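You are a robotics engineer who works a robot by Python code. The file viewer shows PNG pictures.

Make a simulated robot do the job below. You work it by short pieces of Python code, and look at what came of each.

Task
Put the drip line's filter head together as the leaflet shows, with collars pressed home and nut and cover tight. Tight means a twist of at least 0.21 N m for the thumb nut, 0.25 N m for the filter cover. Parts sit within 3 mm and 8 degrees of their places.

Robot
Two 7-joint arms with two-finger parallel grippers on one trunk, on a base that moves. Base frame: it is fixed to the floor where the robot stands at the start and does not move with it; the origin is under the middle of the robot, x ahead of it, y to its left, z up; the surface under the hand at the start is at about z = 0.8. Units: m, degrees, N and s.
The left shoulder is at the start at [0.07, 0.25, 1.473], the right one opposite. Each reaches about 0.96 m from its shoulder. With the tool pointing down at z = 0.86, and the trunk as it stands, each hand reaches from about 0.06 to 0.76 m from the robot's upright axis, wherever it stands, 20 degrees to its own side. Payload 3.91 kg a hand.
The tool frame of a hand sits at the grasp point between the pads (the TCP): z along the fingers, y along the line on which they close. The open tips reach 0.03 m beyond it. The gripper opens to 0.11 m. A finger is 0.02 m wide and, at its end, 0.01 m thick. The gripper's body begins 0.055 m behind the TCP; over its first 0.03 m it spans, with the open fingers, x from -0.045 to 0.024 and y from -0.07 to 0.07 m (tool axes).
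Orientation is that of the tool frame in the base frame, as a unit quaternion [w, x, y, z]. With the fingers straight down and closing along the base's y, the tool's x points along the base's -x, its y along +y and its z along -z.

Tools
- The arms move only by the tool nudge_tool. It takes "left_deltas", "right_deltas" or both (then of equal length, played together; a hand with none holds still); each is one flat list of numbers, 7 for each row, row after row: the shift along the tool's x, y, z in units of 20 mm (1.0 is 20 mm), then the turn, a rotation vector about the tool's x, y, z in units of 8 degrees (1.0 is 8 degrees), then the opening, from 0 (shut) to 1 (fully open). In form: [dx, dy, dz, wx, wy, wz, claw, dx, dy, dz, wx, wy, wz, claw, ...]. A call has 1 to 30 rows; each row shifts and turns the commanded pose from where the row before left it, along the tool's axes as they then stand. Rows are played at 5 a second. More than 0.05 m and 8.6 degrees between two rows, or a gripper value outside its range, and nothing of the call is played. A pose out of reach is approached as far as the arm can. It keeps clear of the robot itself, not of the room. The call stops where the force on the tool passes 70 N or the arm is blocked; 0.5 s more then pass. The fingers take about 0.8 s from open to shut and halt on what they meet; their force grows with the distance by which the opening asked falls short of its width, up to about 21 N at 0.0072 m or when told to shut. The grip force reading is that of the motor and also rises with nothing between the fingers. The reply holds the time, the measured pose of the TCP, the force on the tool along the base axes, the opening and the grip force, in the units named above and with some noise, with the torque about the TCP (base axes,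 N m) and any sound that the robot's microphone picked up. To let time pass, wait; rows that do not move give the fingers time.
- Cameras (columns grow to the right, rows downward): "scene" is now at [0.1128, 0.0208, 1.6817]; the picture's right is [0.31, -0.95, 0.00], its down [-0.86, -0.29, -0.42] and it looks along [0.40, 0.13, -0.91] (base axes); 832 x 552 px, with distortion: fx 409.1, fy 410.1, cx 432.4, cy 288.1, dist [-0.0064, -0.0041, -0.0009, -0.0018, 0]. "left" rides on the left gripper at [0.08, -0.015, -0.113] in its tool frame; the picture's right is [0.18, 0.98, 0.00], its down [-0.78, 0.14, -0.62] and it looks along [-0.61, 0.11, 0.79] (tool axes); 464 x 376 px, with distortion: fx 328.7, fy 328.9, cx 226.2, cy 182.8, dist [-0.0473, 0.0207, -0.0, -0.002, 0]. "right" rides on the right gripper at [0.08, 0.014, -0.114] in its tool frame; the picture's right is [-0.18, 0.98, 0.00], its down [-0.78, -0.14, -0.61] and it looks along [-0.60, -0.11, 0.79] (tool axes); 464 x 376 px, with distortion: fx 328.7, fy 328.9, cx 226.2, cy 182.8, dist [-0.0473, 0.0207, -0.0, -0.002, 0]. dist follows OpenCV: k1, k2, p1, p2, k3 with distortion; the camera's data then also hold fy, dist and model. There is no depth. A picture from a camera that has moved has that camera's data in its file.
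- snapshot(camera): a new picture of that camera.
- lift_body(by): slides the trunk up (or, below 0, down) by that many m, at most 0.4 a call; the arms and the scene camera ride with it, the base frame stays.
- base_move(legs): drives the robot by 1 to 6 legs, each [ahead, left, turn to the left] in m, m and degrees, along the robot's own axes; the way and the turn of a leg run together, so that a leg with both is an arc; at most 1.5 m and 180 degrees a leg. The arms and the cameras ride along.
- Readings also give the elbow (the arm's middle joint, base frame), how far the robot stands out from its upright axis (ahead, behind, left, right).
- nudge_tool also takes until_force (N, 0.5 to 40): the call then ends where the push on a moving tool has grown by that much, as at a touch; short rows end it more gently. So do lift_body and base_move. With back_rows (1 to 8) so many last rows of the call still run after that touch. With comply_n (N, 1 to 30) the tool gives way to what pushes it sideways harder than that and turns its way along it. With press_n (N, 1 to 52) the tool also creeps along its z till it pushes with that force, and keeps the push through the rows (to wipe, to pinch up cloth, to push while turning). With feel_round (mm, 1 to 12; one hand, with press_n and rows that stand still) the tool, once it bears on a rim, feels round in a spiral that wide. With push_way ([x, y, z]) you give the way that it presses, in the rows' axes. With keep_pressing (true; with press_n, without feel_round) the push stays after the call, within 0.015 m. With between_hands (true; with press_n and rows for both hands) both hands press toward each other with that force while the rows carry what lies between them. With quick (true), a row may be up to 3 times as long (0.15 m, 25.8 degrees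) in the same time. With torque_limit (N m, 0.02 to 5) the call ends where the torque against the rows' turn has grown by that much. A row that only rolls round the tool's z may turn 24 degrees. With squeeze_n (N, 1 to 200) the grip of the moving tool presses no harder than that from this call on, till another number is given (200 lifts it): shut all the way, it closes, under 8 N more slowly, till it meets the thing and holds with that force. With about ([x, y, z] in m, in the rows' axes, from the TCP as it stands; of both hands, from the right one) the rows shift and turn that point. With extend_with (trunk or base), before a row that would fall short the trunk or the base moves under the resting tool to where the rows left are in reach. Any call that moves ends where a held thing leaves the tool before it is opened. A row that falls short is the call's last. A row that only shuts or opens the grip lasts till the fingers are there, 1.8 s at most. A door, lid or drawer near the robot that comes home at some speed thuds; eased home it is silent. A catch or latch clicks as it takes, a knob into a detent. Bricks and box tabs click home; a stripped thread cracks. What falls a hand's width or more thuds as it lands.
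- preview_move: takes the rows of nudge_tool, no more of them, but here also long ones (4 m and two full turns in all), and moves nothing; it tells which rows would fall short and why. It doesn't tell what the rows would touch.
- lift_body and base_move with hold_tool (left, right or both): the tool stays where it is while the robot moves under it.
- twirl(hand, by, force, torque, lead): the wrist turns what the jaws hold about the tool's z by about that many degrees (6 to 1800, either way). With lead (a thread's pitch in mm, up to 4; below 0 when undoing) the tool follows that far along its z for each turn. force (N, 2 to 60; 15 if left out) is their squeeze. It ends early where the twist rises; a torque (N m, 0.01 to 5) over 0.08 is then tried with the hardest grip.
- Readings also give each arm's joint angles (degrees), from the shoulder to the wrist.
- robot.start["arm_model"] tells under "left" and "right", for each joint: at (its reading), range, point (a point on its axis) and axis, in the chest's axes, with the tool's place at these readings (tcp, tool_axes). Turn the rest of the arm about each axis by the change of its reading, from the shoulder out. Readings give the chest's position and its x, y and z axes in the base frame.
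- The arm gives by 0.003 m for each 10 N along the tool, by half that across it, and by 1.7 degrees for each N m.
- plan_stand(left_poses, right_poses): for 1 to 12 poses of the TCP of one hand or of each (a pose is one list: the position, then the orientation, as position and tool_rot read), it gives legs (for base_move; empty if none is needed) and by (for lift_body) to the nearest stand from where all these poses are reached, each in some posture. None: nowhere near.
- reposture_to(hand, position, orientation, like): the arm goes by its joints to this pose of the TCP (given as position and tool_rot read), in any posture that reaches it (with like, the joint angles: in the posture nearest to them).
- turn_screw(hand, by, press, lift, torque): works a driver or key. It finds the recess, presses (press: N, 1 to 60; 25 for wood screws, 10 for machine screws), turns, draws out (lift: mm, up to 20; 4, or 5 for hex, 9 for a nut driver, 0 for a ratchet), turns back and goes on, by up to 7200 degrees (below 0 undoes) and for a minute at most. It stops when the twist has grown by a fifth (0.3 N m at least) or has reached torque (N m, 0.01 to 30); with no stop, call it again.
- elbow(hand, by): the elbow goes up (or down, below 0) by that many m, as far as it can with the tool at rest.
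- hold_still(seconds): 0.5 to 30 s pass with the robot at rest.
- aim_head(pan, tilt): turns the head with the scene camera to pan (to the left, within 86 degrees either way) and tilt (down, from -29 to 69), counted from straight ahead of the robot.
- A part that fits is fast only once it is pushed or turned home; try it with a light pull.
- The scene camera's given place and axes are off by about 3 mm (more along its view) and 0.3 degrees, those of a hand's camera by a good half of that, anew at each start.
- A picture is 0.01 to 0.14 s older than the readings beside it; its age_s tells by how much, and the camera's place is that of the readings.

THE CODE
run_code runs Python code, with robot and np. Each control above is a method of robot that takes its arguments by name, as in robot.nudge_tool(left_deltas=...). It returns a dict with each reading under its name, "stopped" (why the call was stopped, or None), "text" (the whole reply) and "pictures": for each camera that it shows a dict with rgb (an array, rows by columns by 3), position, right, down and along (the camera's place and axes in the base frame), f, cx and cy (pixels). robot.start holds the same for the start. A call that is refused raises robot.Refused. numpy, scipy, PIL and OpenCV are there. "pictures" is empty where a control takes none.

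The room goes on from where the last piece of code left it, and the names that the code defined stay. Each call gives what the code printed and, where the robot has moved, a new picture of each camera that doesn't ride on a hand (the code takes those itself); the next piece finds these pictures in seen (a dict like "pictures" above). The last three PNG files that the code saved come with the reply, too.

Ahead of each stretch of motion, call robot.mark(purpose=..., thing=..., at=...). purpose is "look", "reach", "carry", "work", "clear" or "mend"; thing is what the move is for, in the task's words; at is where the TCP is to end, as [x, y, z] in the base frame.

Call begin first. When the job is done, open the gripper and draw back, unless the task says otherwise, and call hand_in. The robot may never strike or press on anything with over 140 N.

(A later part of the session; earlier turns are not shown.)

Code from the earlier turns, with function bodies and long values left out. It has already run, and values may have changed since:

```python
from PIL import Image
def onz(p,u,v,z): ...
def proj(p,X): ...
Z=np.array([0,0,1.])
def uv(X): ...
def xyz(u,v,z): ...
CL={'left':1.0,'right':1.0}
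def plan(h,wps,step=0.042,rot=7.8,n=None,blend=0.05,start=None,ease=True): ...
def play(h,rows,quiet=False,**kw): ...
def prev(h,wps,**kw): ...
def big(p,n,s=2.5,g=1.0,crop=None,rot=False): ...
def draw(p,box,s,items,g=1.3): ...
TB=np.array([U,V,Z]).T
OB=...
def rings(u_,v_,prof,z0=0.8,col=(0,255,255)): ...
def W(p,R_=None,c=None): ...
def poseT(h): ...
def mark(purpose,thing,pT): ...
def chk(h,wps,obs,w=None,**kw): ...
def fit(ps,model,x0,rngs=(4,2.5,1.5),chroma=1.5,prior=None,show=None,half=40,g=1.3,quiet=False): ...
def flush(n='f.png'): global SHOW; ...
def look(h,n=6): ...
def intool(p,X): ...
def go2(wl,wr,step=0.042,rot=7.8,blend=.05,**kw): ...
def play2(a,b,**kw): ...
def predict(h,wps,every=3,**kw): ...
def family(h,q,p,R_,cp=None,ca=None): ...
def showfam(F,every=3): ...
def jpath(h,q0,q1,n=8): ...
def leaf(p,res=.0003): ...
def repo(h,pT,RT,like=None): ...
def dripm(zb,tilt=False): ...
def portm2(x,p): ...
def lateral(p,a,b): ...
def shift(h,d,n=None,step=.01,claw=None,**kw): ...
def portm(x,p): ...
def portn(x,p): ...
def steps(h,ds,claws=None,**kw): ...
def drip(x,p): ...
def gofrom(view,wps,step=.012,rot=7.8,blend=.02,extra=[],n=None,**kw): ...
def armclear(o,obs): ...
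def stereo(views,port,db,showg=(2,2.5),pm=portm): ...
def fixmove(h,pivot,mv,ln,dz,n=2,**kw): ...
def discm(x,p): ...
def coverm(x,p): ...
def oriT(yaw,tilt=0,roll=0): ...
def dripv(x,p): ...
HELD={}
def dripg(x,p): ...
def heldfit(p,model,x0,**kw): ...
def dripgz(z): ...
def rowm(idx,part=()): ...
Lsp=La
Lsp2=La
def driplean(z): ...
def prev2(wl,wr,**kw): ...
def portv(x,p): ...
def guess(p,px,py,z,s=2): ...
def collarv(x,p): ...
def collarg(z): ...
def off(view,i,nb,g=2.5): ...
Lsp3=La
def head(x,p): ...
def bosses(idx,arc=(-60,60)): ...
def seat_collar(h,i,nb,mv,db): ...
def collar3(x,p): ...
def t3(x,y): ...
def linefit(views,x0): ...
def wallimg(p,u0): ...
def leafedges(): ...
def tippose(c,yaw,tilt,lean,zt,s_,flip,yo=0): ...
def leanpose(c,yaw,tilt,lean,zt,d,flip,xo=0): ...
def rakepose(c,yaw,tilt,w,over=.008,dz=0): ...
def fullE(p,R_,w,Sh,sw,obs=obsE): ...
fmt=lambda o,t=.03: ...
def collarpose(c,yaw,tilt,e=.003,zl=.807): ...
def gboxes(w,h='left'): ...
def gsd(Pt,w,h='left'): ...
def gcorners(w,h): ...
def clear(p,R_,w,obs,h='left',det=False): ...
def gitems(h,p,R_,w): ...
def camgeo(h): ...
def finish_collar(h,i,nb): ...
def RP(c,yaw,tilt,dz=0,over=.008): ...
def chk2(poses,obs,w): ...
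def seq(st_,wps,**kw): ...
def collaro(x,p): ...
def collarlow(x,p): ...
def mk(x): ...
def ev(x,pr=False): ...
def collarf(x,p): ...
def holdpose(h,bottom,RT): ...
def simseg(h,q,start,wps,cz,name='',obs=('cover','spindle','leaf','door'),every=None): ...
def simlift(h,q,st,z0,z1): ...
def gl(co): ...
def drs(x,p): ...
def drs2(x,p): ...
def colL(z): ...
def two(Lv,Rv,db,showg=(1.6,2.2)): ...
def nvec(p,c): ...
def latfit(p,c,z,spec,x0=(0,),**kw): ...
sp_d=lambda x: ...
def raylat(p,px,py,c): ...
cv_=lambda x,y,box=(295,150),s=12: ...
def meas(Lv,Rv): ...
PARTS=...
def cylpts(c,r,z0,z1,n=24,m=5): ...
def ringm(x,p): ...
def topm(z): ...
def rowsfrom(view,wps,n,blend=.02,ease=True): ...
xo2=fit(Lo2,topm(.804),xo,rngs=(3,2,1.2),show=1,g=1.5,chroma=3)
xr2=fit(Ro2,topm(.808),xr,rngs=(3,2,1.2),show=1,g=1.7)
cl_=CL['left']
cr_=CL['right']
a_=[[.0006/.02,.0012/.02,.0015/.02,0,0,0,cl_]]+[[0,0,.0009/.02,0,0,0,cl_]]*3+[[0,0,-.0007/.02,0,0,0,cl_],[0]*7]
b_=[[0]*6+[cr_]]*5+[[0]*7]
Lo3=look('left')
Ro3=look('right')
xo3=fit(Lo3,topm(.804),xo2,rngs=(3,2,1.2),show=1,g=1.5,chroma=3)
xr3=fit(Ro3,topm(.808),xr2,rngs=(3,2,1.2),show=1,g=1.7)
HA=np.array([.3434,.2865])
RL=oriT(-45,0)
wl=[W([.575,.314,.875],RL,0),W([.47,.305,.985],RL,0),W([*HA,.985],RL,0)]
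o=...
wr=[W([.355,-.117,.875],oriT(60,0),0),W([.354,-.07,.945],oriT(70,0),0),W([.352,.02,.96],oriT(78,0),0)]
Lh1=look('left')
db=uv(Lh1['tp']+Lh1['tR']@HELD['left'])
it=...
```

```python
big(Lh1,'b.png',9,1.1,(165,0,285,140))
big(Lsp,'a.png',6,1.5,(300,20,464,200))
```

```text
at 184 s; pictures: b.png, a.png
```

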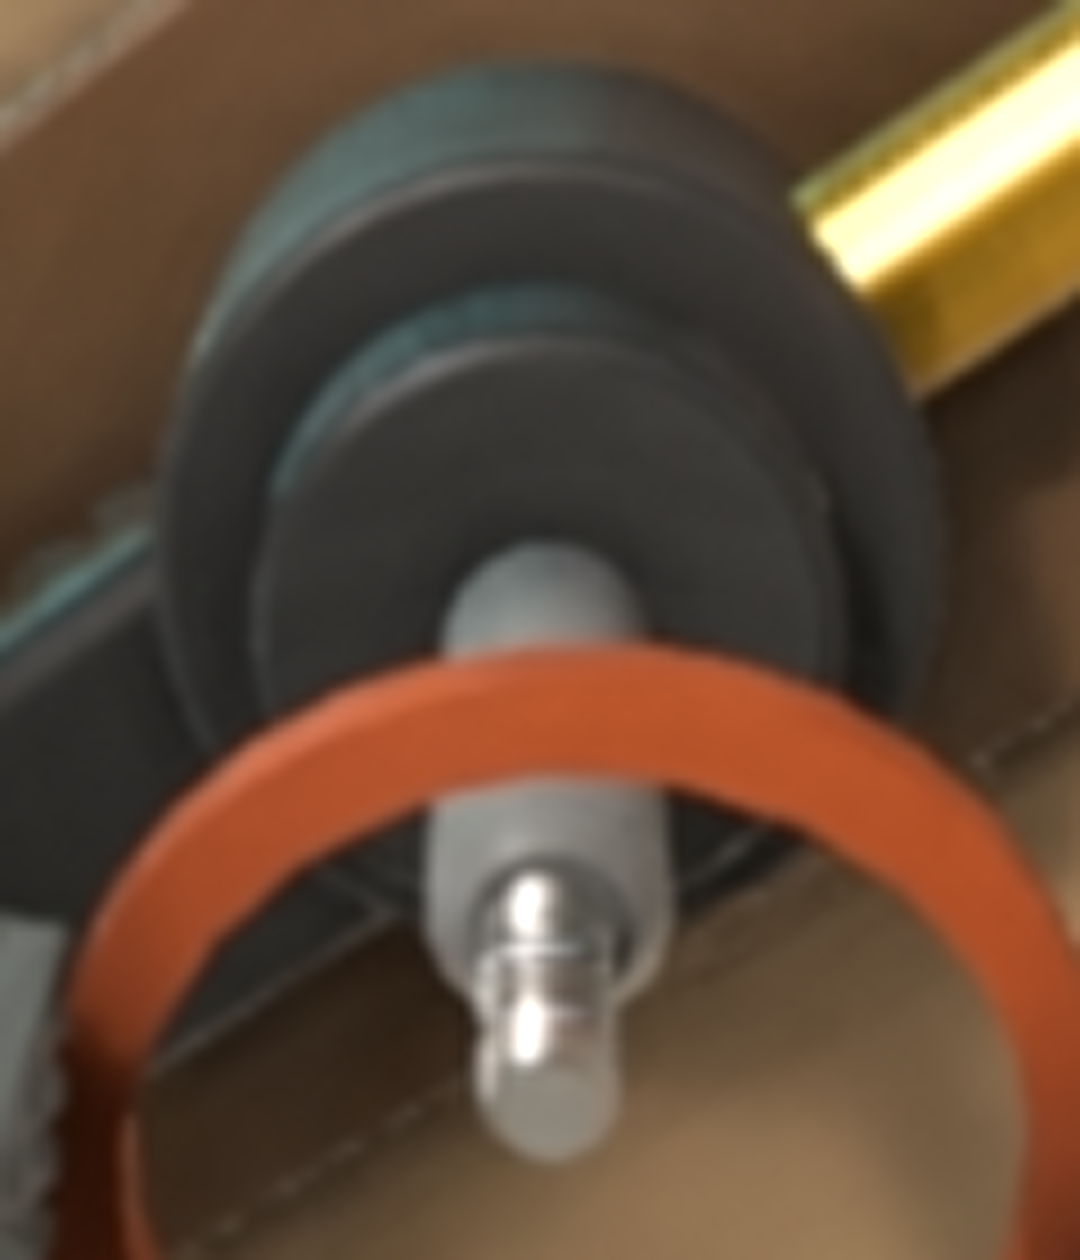

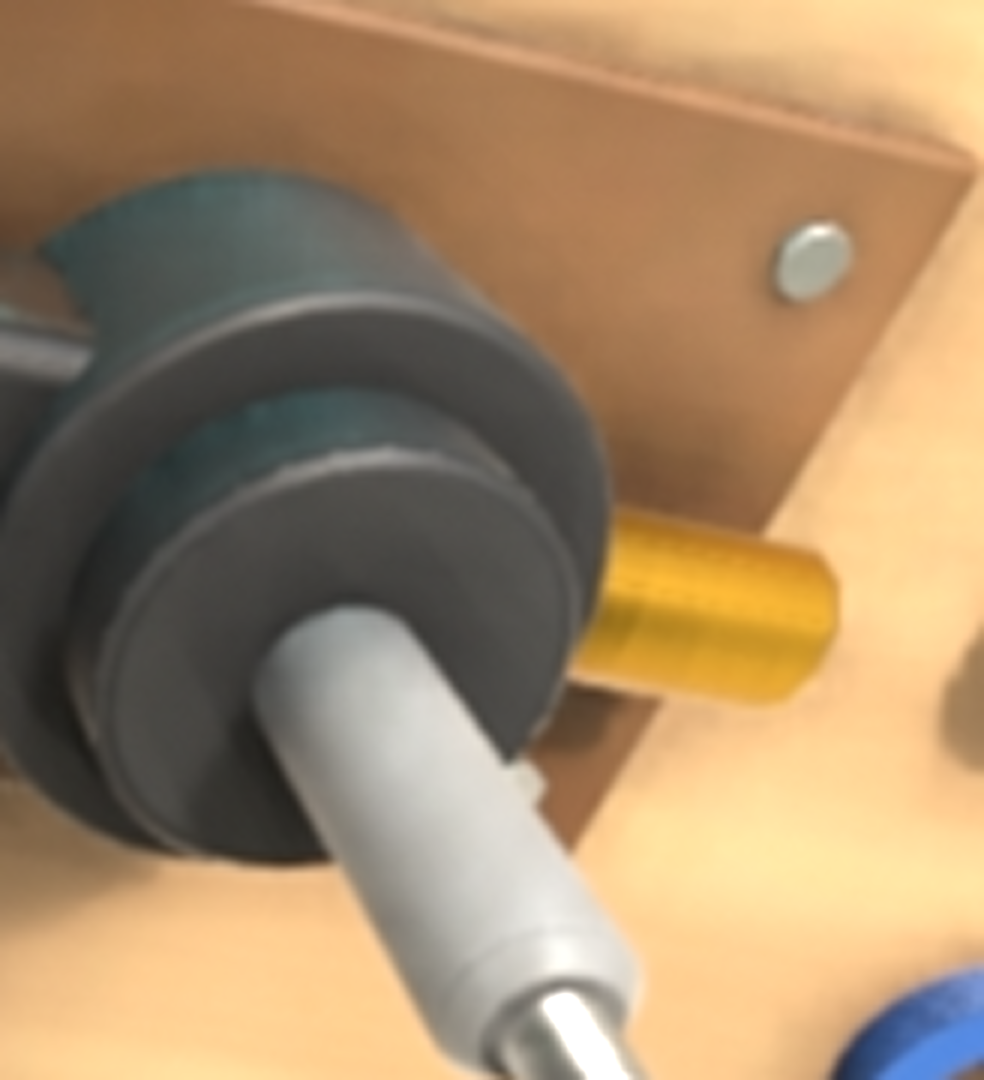

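```python
def headj(x,p):
    # u,v, Rsh,zsh, Rn,zn, Rs, zs, Rstud, ztop, zbase
    if p is Lh1: sp=[('c',x[2],x[3],(-110,110)),('c',x[4],x[5],(-100,100)),('c',x[4],x[3],(-50,50)),('c',x[6],x[5],(-70,70)),('s',x[6],.906,x[6],x[7]-.002),('c',x[8],x[9],(90,270)),('c',x[2],x[10],(-60,40))]
    else: sp=[('c',x[2],x[3],(-80,80)),('c',x[4],x[5],(-110,110)),('c',x[4],x[3],(-60,60)),('c',x[6],x[5],(-70,70)),('s',x[6],.872,x[6],x[7]-.002),('c',x[8],x[9],(90,270)),('c',x[2],x[10],(-20,60))]
    return xyz(x[0],x[1],0),Z,sp
x0=[*HA,.0322,.852,.0234,.867,.008,.918,.0042,.943,.812]
xh=fit([Lh1,Lsp,Lsp2,Lsp3],headj,x0,rngs=(2.5,1.8,1.2),show=1,g=1.5,prior=[.01]*7+[.001]+[.01]*3);flush()
```

```text
fit [0.3434 0.2861 0.0327 0.8524 0.0235 0.8669 0.008  0.918  0.0039 0.9439 0.811 ] med res 0.00
at 184 s; pictures: f.png
```

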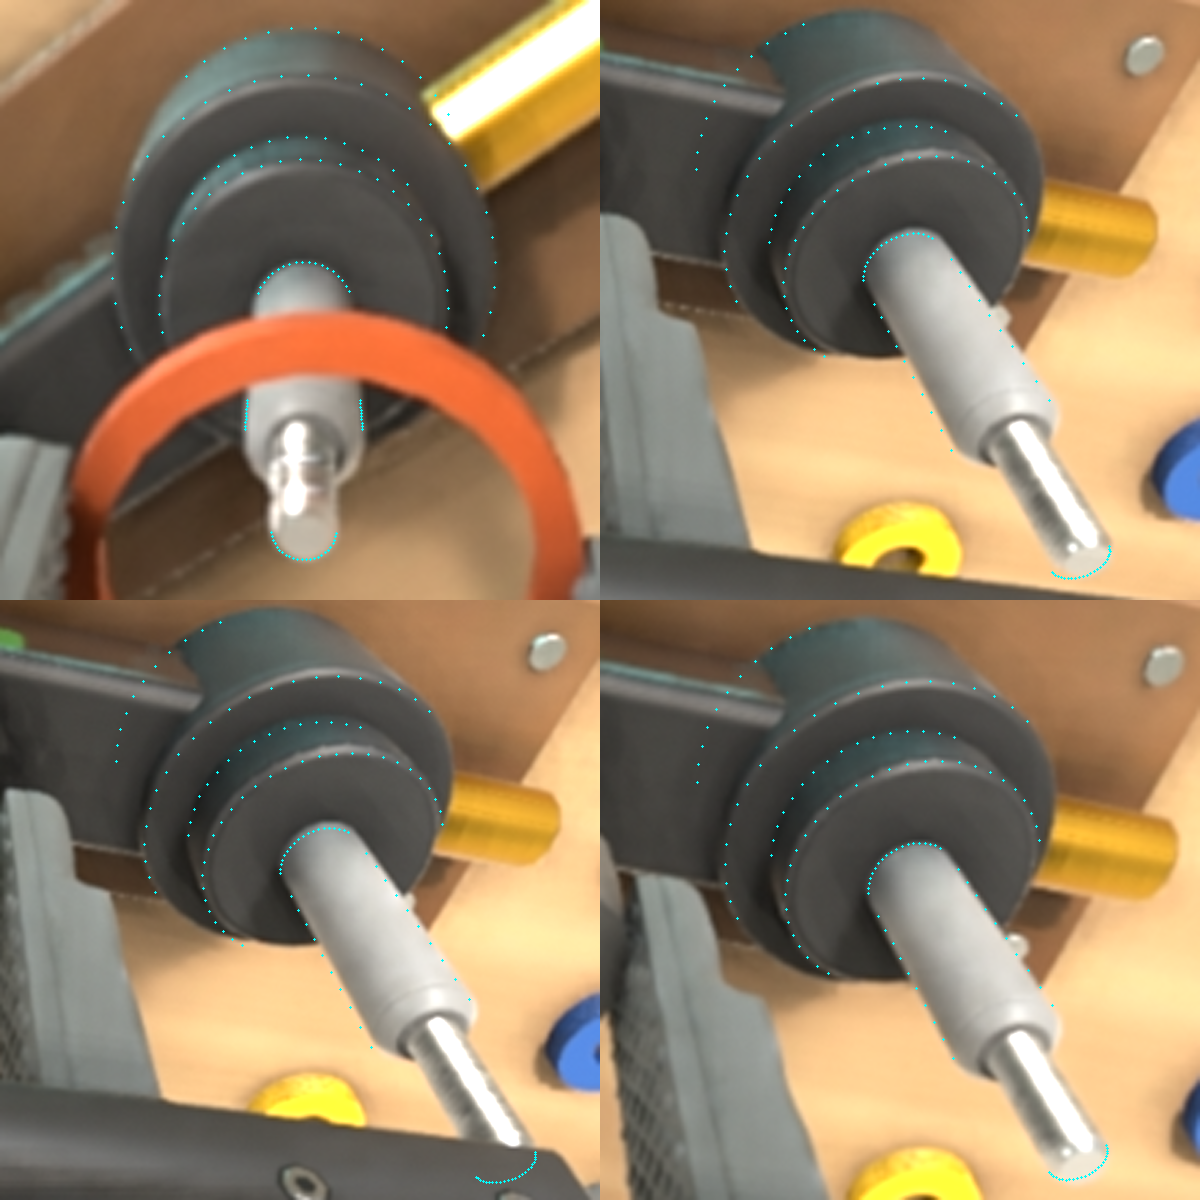

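```python
HA=np.array([.3434,.2861])
r=gofrom(Lh1,[W([*HA,.96],RL,0),W([*HA,.874+.0306],RL,0)],step=.022)
def heldring(v_,z,show=1):
    db=uv(v_['tp']+v_['tR']@HELD['left'])
    return fit(v_,lambda x,p:(xyz(x[0],x[1],db[2]+.004),Z,[('c',x[2],0,[(-60,60),(130,230)]),('c',x[3],0,'all')]),[*db[:2],.029,.024],rngs=(2.5,1.8,1.2),show=show,g=1.4,chroma=3),db
Lh2=look('left');db=uv(Lh2['tp']+Lh2['tR']@HELD['left']);print(db)
it=rings(*HA,[(.0327,.8524),(.0235,.8524),(.0235,.867),(.008,.867),(.008,.918),(.004,.9435)],z0=0,col=(255,255,0))+rings(*db[:2],[(.029,.004),(.024,.004)],z0=db[2])
Image.fromarray(draw(Lh2,(130,20,330,260),5,it,1.5)).save('a.png');big(Lh2,'b.png',7,1.6,(150,40,310,200))
```

```text
t=184.9 stopped=None
 left uvz=[0.3431 0.2861 0.9021] tilt=0.1 F=[0.6, 0.2, -0.2] T=[0.01, -0.01, -0.01] w=0.0552 g=21.3 q=[34.7, 41.3, -76.1, 120.3, 42.9, -88.3, 29.2]
  | left joints allow a turn about the tool's z of: [240.0, -210.0]
[0.3435 0.2868 0.872 ]
at 185 s; pictures: scene, a.png, b.png
```

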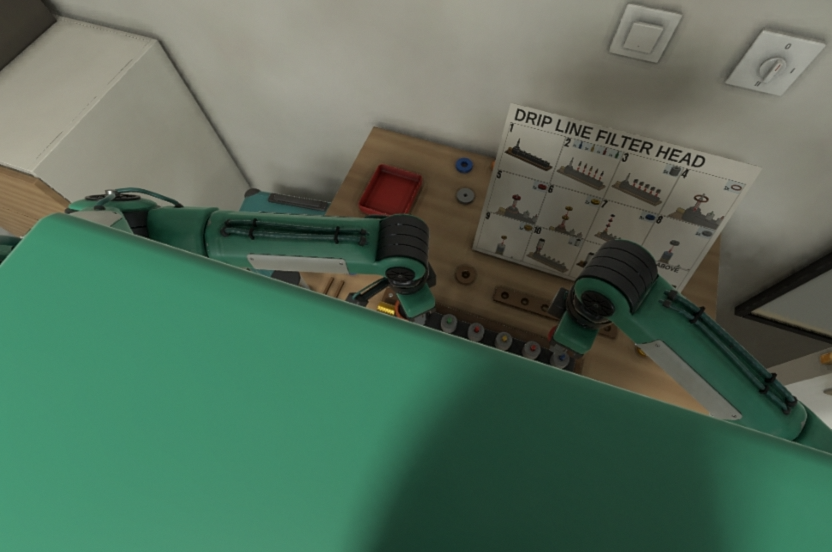

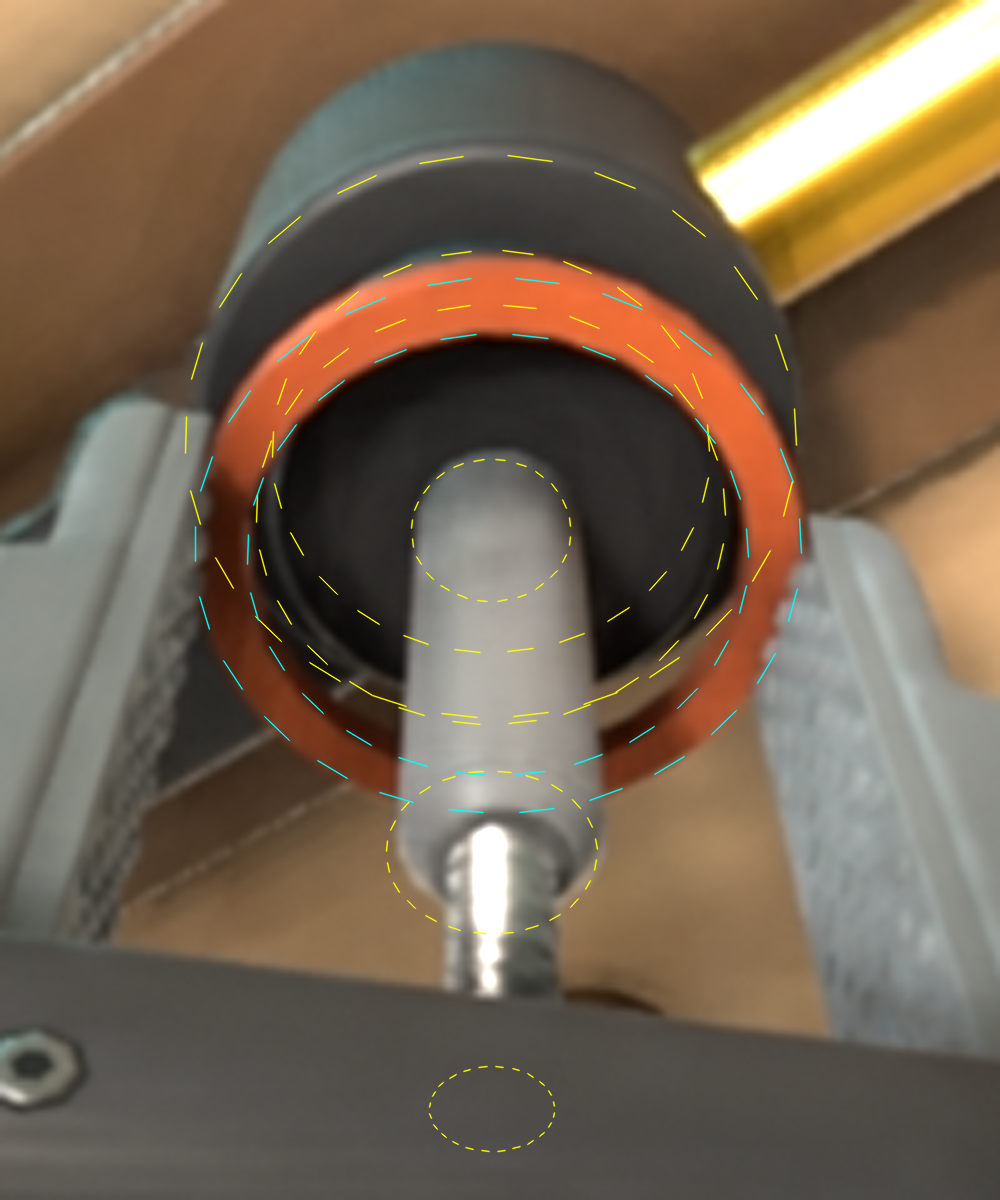

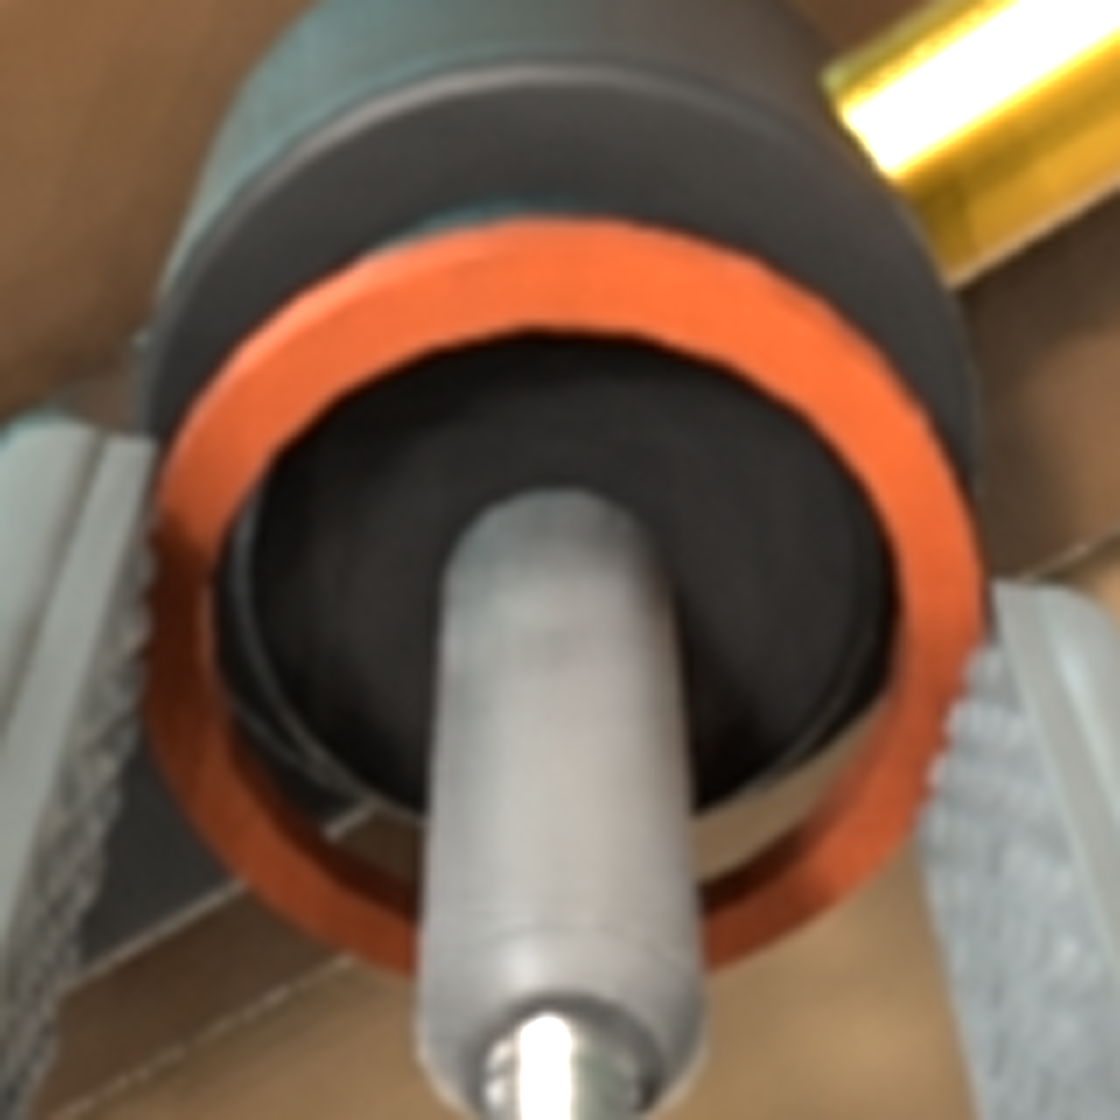

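```python
def headv(x,p):
    dz=x[2] if len(x)>2 else 0
    return xyz(x[0],x[1],dz),Z,[('c',.0327,.8524,(-85,85)),('c',.008,.867,(-70,70)),('s',.008,.870,.008,.914),('c',.0327,.811,(-40,40)),('c',.0232,.867,[(105,140),(220,255)])]
a=fit(Lh2,headv,HA,rngs=(3,2,1.2),show=1,g=1.6)
a3=fit(Lh2,headv,[*HA,0],rngs=(3,2,1.2),show=1,g=1.6)
b=fit(Lh2,lambda x,p:(xyz(x[0],x[1],db[2]+.004),Z,[('c',x[2],0,[(120,150),(210,240)]),('c',x[2],-.004,[(-60,60)]),('c',x[3],0,(-150,150))]),[*db[:2],.029,.024],rngs=(2.5,1.8,1.2),show=1,g=1.4,chroma=3)
print((a-b[:2])*1000,(a3[:2]-b[:2])*1000);flush()
```

```text
fit [0.343  0.2872] med res 0.05
fit [0.343  0.2872 0.0001] med res 0.06
fit [0.3436 0.2868 0.0294 0.024 ] med res 0.03
[-0.5589  0.4115] [-0.5757  0.4313]
at 185 s; pictures: f.png
```

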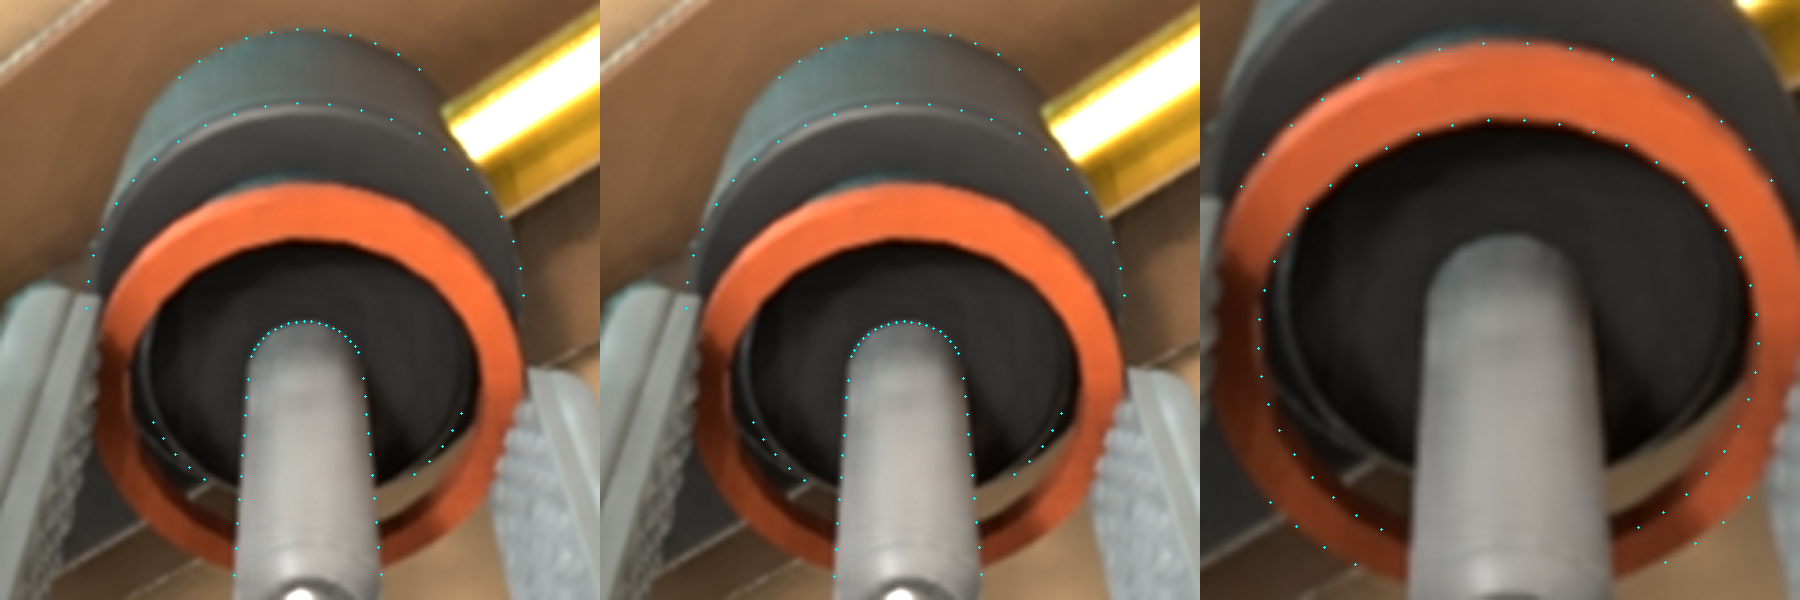

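```python
r=steps('left',[[-.00055,.0004,-.0025]]+[[0,0,-.003]]*3,until_force=3)
Lh3=look('left');db=uv(Lh3['tp']+Lh3['tR']@HELD['left']);print(db)
big(Lh3,'b.png',7,1.8,(150,40,310,200))
```

```text
t=186.0 stopped=None
 left uvz=[0.3423 0.287  0.8913] tilt=0.1 F=[0.0, 0.2, -0.1] T=[0.0, 0.01, 0.0] w=0.0552 g=20.8 q=[34.7, 41.3, -77.5, 119.0, 42.3, -86.6, 29.1]
  | left joints allow a turn about the tool's z of: [240.0, -210.0]
[0.3426 0.2873 0.8606]
at 186 s; pictures: scene, b.png
```

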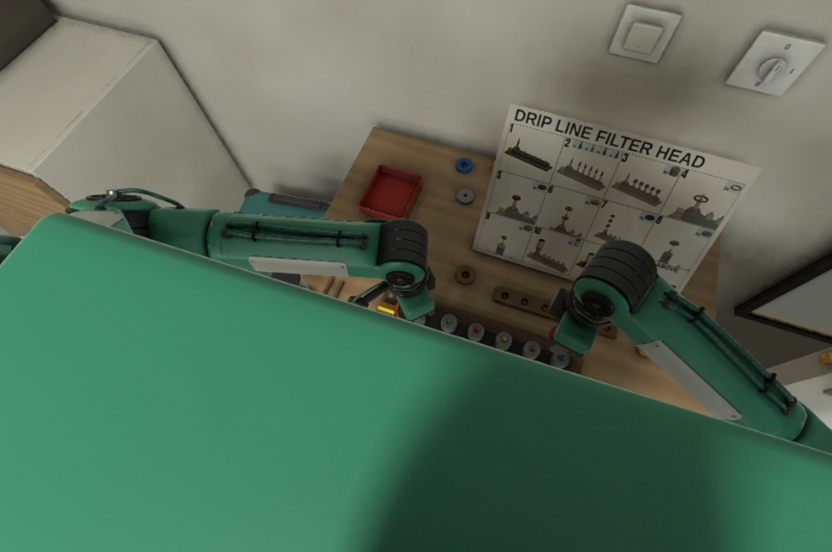

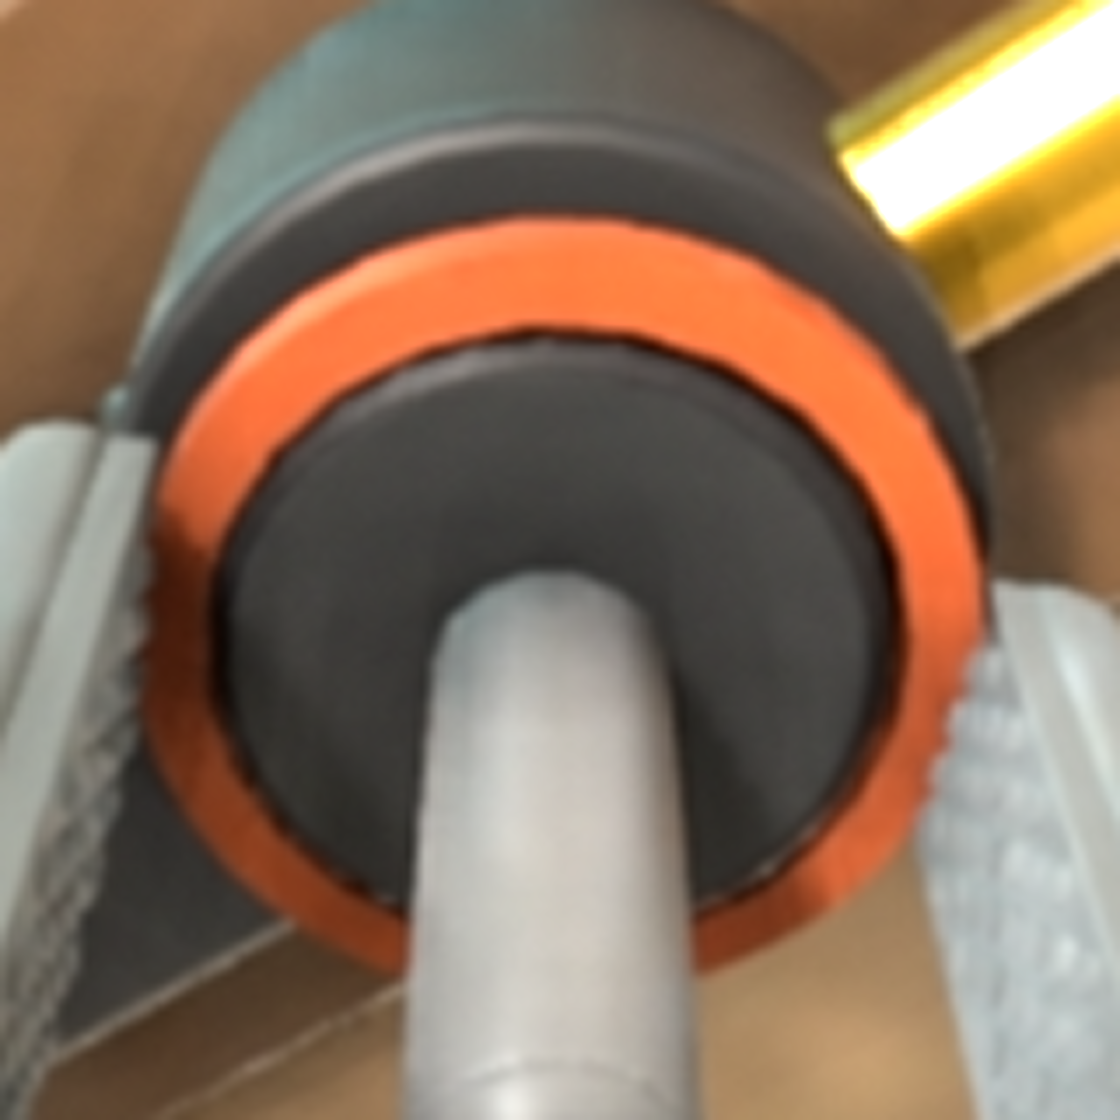

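```python
mark('clear','O-ring on the neck',[*HA,.985])
r=play('left',[[0]*6+[.6]])
Lh4=look('left')
b=fit(Lh4,lambda x,p:(xyz(x[0],x[1],x[2]),Z,[('c',.0293,0,[(-60,60)]),('c',.0293,.004,[(65,105),(255,295)])]),[*a,.853],rngs=(4,2.5,1.5),show=1,g=1.4,chroma=3);flush()
it=rings(*a,[(.0293,.8524),(.0293,.8564)],z0=0)
Image.fromarray(draw(Lh4,(150,40,310,200),7,it,1.8)).save('b.png')
```

```text
t=186.6 stopped=None
 left uvz=[0.3421 0.2868 0.8909] tilt=0.2 F=[-0.5, 0.3, -0.4] T=[0.01, -0.01, 0.01] w=0.0661 g=0.0 q=[34.7, 41.3, -77.5, 118.9, 42.3, -86.5, 29.1]
  | left_mean force: [0.14, -0.2, -0.08]
  | right_mean force: [0.01, 0.24, -0.19]
  | left joints allow a turn about the tool's z of: [240.0, -210.0]
fit [0.3427 0.2872 0.8503] med res 0.03
at 187 s; pictures: scene, f.png, b.png
```

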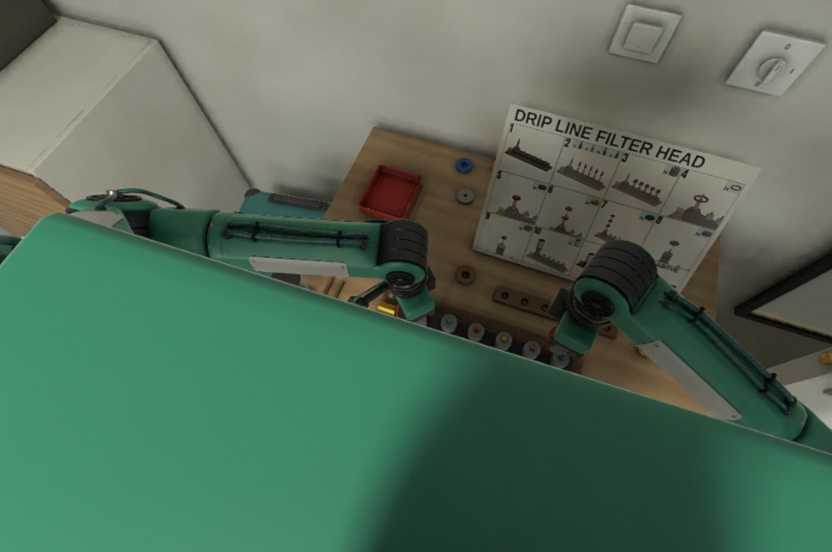

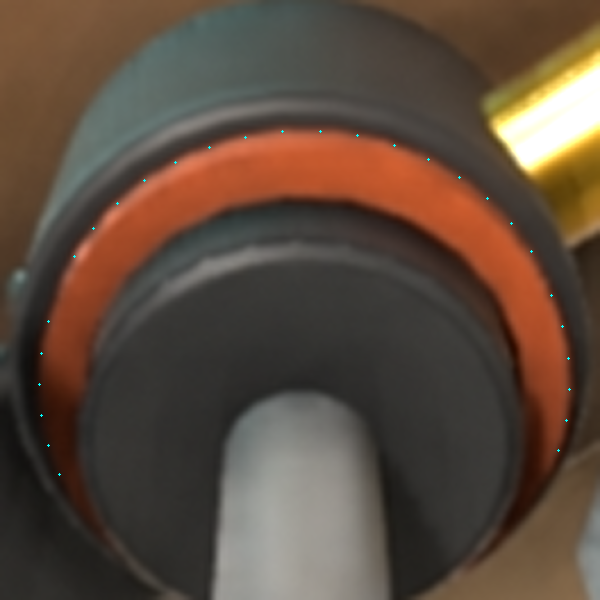

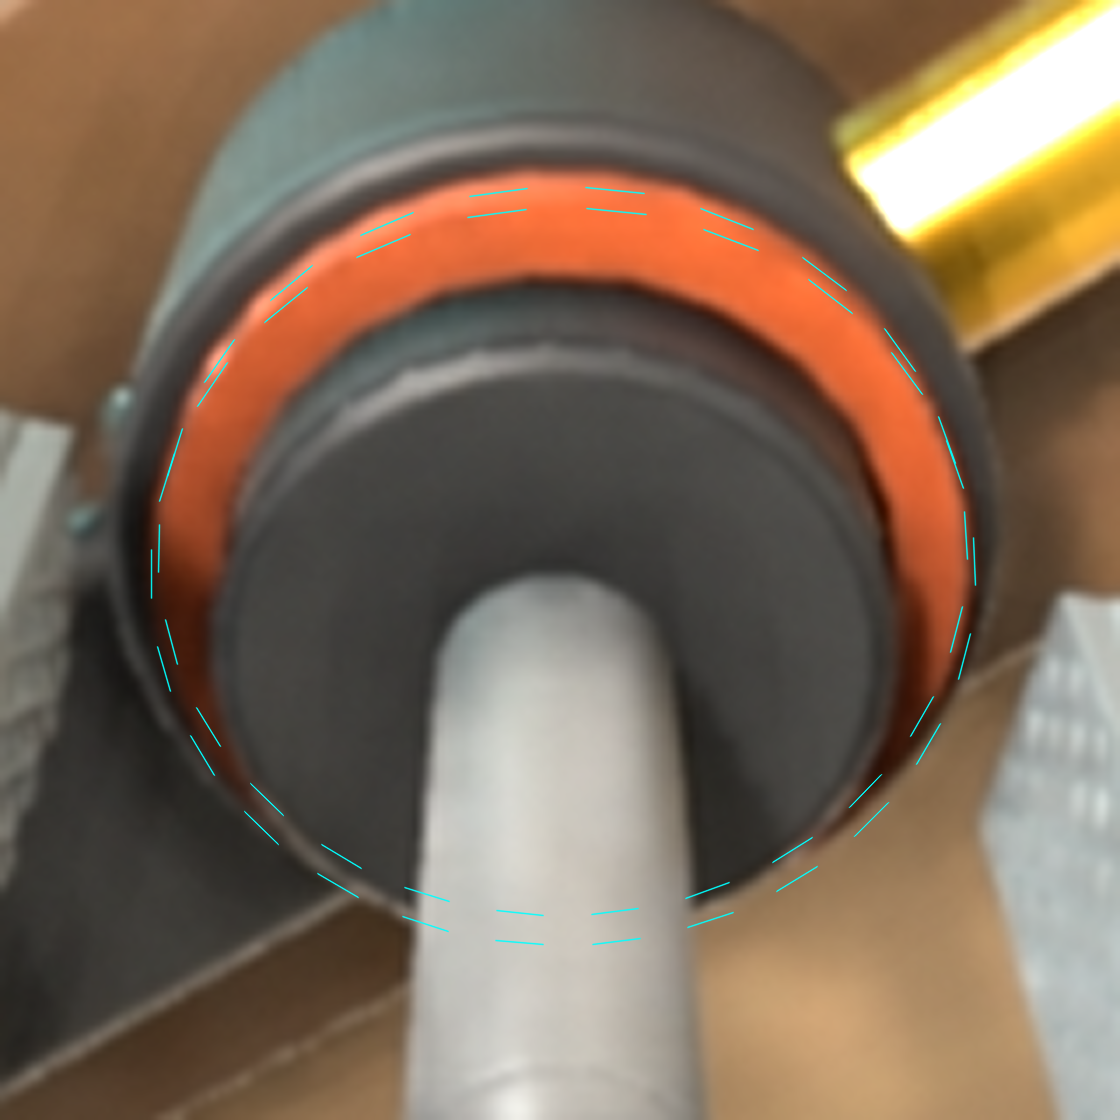

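```python
OB['spindle']=np.vstack([cylpts(HA,.0327,.82,.852,24,3),cylpts(HA,.0235,.852,.867,24,2),cylpts(HA,.008,.867,.922,12,8),cylpts(HA,.004,.92,.944,8,4)])
pl,Rl=poseT('left')
wl=[W([*pl[:2],.995],RL,.56),W([.45,.35,.97],RL,.52),W([*PARTS['y1'],.872],RL,.52)]
wr=[W([.349,.13,.975],oriT(80,0),0)]
chk('left',wl,['spindle'],blend=.025);prev2(wl,wr,blend=.025)
_,ps=plan('left',wl,blend=.025,step=.04);print([round(clear(TB.T@q,TB.T@Q,c*.11,['spindle'])['spindle']*1000) for q,Q,c in ps])
mark('reach','first yellow disc',[*PARTS['y1'],.832])
r=go2(wl,wr,step=.04,blend=.025)
Ly=look('left');big(Ly,'a.png',2,1.3)
def disct(v_,c,z=.808,show=1,g=1.4,rngs=(6,3,2,1.2)):
    return fit(v_,lambda x,p:(xyz(x[0],x[1],z),Z,[('c',.0201,0,(105,255)),('c',.0201,-.008,(-60,60)),('c',.0085,0,'all')]),c,rngs=rngs,show=show,g=g,chroma=2.5)
def blob(v_,col,near,rad=70):
    a=np.asarray(v_['rgb'],np.float32)+1;R_,G_,B_=a[...,0],a[...,1],a[...,2]
    m={'y':(B_<.3*R_)&(G_>.55*R_)&(R_>70),'b':(B_>1.4*R_)&(B_>50),'r':(G_<.45*R_)&(R_>60)}[col]
    q=proj(v_,xyz(*near,.806))[0];yy,xx=np.mgrid[:m.shape[0],:m.shape[1]];m&=np.hypot(xx-q[0],yy-q[1])<rad
    return uv(onz(v_,xx[m].mean(),yy[m].mean(),.805))[:2]
g0=blob(Ly,'y',PARTS['y1']);print(g0);xy=disct(Ly,g0);flush()
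```

```text
clearance {'table': 42.0, 'spindle': 8.9}
9 every row is in reach
[16, 24, 26, 14, 27, 62, 80, 74, 74, 75]
t=189.1 stopped=None
 left uvz=[0.4737 0.36   0.8741] tilt=0.4 F=[-0.6, 0.3, -0.9] T=[0.0, -0.01, -0.01] w=0.0574 g=0.1 q=[40.1, 42.7, -70.8, 100.3, 52.1, -79.6, 9.5]
 right uvz=[0.3485 0.1293 0.9754] tilt=0.1 F=[0.5, -0.2, -0.1] T=[-0.03, 0.03, -0.02] w=0.0379 g=21.3 q=[41.7, 20.3, -76.0, 117.3, 46.7, -103.8, 6.2]
  | left joints allow a turn about the tool's z of: [190.0, -220.0]
  | right joints allow a turn about the tool's z of: [180.0, -200.0]
elbows [0.2453 0.6446 1.1429] [ 0.3045 -0.2357  1.0921]
[0.4769 0.3631]
fit [0.4769 0.3621] med res 0.01
at 189 s; pictures: scene, a.png, f.png
```

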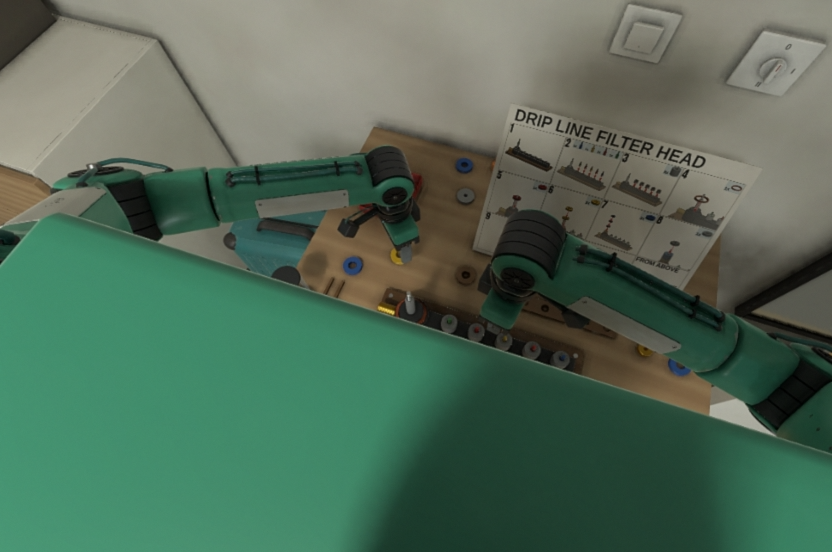

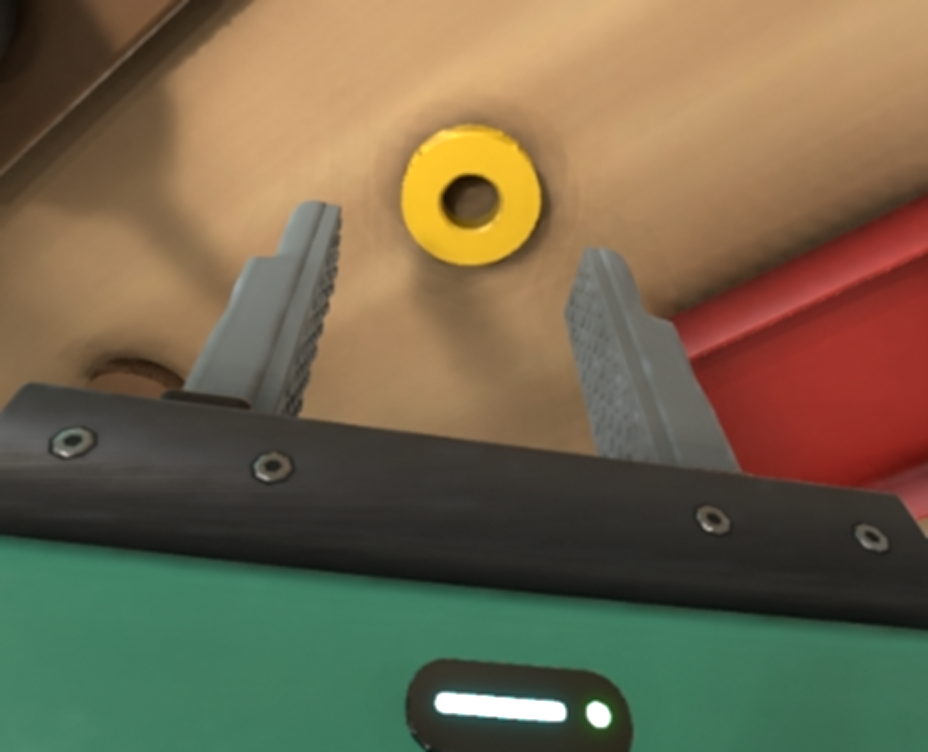

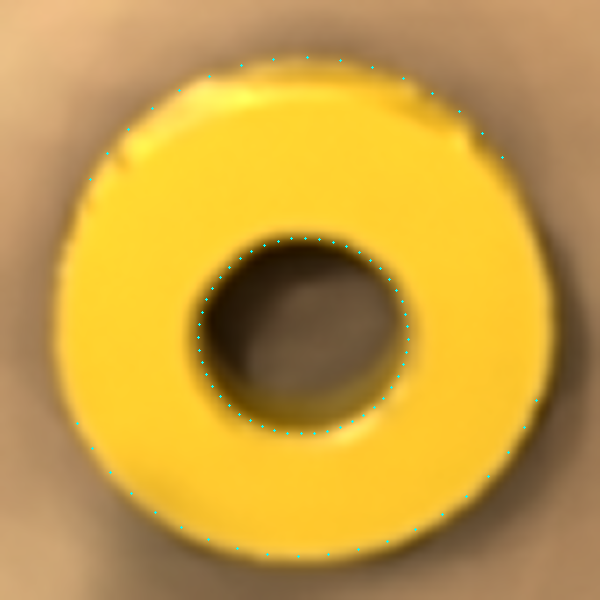

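```python
def pickdisc(v_,c,RT,ztcp=.8328,cl=.47,zt=.808):
    h=v_['h']
    r=gofrom(v_,[W([*c,.85],RT,.5),W([*c,ztcp],RT,cl)],n=4,extra=[[0]*7])
    v2=look(h);x=disct(v2,c,zt);HELD[h]=intool(v2,xyz(*x,.8));print('tcp',uv(v2['tp']),'held',HELD[h]*1000);return v2
Ly2=pickdisc(Ly,xy,RL);flush()
```

```text
t=191.2 stopped=None
 left uvz=[0.4769 0.3631 0.8301] tilt=0.5 F=[-0.4, 0.5, 1.2] T=[0.03, 0.01, 0.01] w=0.0384 g=20.6 q=[38.1, 40.3, -71.9, 94.1, 49.9, -75.9, 7.5]
  | left joints allow a turn about the tool's z of: [190.0, -220.0]
fit [0.4758 0.363 ] med res 0.02
tcp [0.4758 0.3633 0.8303] held [-0.4251 -0.2934 30.2784]
at 191 s; pictures: scene, f.png
```

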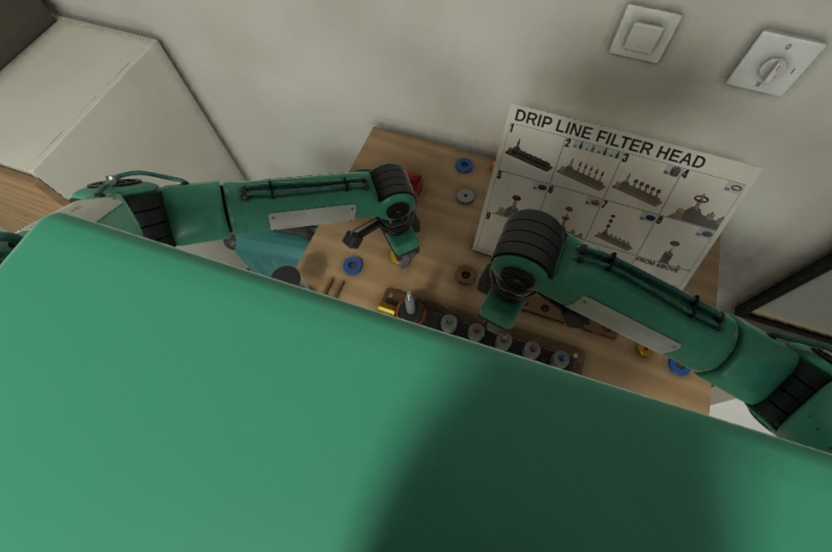

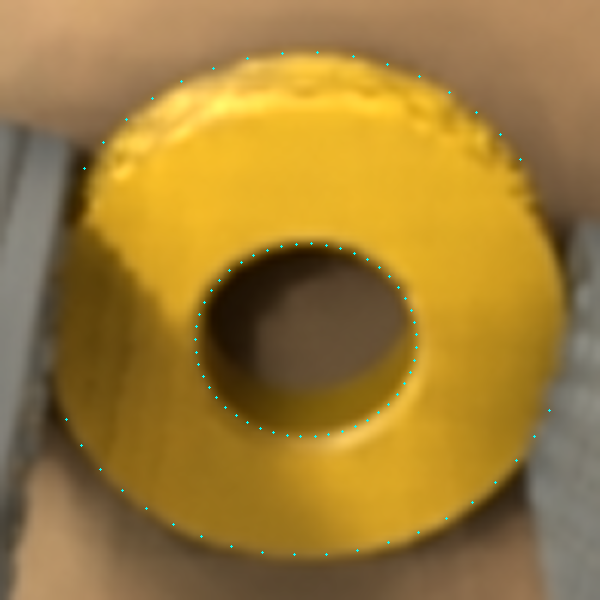

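```python
RR=oriT(80,0)
wl=[W([.476,.365,.88],RL,0),W([.47,.45,.975],RL,0)]
wr=[W([.346,.20,.988],RR,0),W(holdpose('right',[*HA,.9535],RR),RR,0)]
o=predict('right',wr+[W([*HA,.9],RR,0)],every=2);armclear(o,['door','leaf','ports']);prev2(wl,wr,step=.03)
mark('carry','red disc to the spindle',[*HA,.90])
r=go2(wl,wr,step=.03)
def hview(h,name='a.png',g=1.5,t=.008,rr=(.0201,.0085)):
    v_=look(h);db=uv(v_['tp']+v_['tR']@HELD[h]);print('bottom',db)
    it=rings(*HA,[(.0327,.8524),(.0235,.867),(.008,.867),(.008,.918),(.004,.9435)],z0=0,col=(255,255,0))+rings(*db[:2],[(rr[0],t),(rr[1],t)],z0=db[2])
    Image.fromarray(draw(v_,(140,0,320,200),5,it,g)).save(name);return v_,db
Rh,db=hview('right')
```

```text
0 [  42.   17.  -76.  115.   47. -105.    7.] elbow [ 0.31  -0.209  1.089] wrist [0.348 0.151 1.17 ]
2 [  44.    5.  -78.  106.   46. -106.    9.] elbow [ 0.325 -0.128  1.087] wrist [0.345 0.231 1.177]
4 [  43.   -2.  -81.   95.   43. -101.    8.] elbow [ 0.317 -0.08   1.081] wrist [0.343 0.285 1.136]
6 [ 40.  -1. -83.  90.  40. -95.   6.] elbow [ 0.305 -0.082  1.07 ] wrist [0.343 0.286 1.09 ]
arm clearance {'door': 89, 'leaf': 256, 'ports': 131}
8 every row is in reach
t=193.3 stopped=None
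 left uvz=[0.4701 0.4485 0.9748] tilt=0.1 F=[0.9, 0.0, -0.5] T=[-0.01, -0.02, 0.02] w=0.0384 g=20.6 q=[44.6, 57.0, -65.4, 110.4, 62.9, -84.2, 4.3]
 right uvz=[0.3418 0.2854 0.9873] tilt=0.2 F=[-0.1, 0.7, -0.1] T=[0.02, -0.02, 0.0] w=0.0379 g=20.5 q=[49.5, -1.4, -83.6, 99.7, 50.0, -101.9, 13.9]
  | left joints allow a turn about the tool's z of: [180.0, -190.0]
  | right joints allow a turn about the tool's z of: [170.0, -200.0]
elbows [0.2128 0.712  1.215 ] [ 0.3498 -0.0813  1.1142]
bottom [0.3422 0.287  0.9544]
at 193 s; pictures: scene, a.png
```

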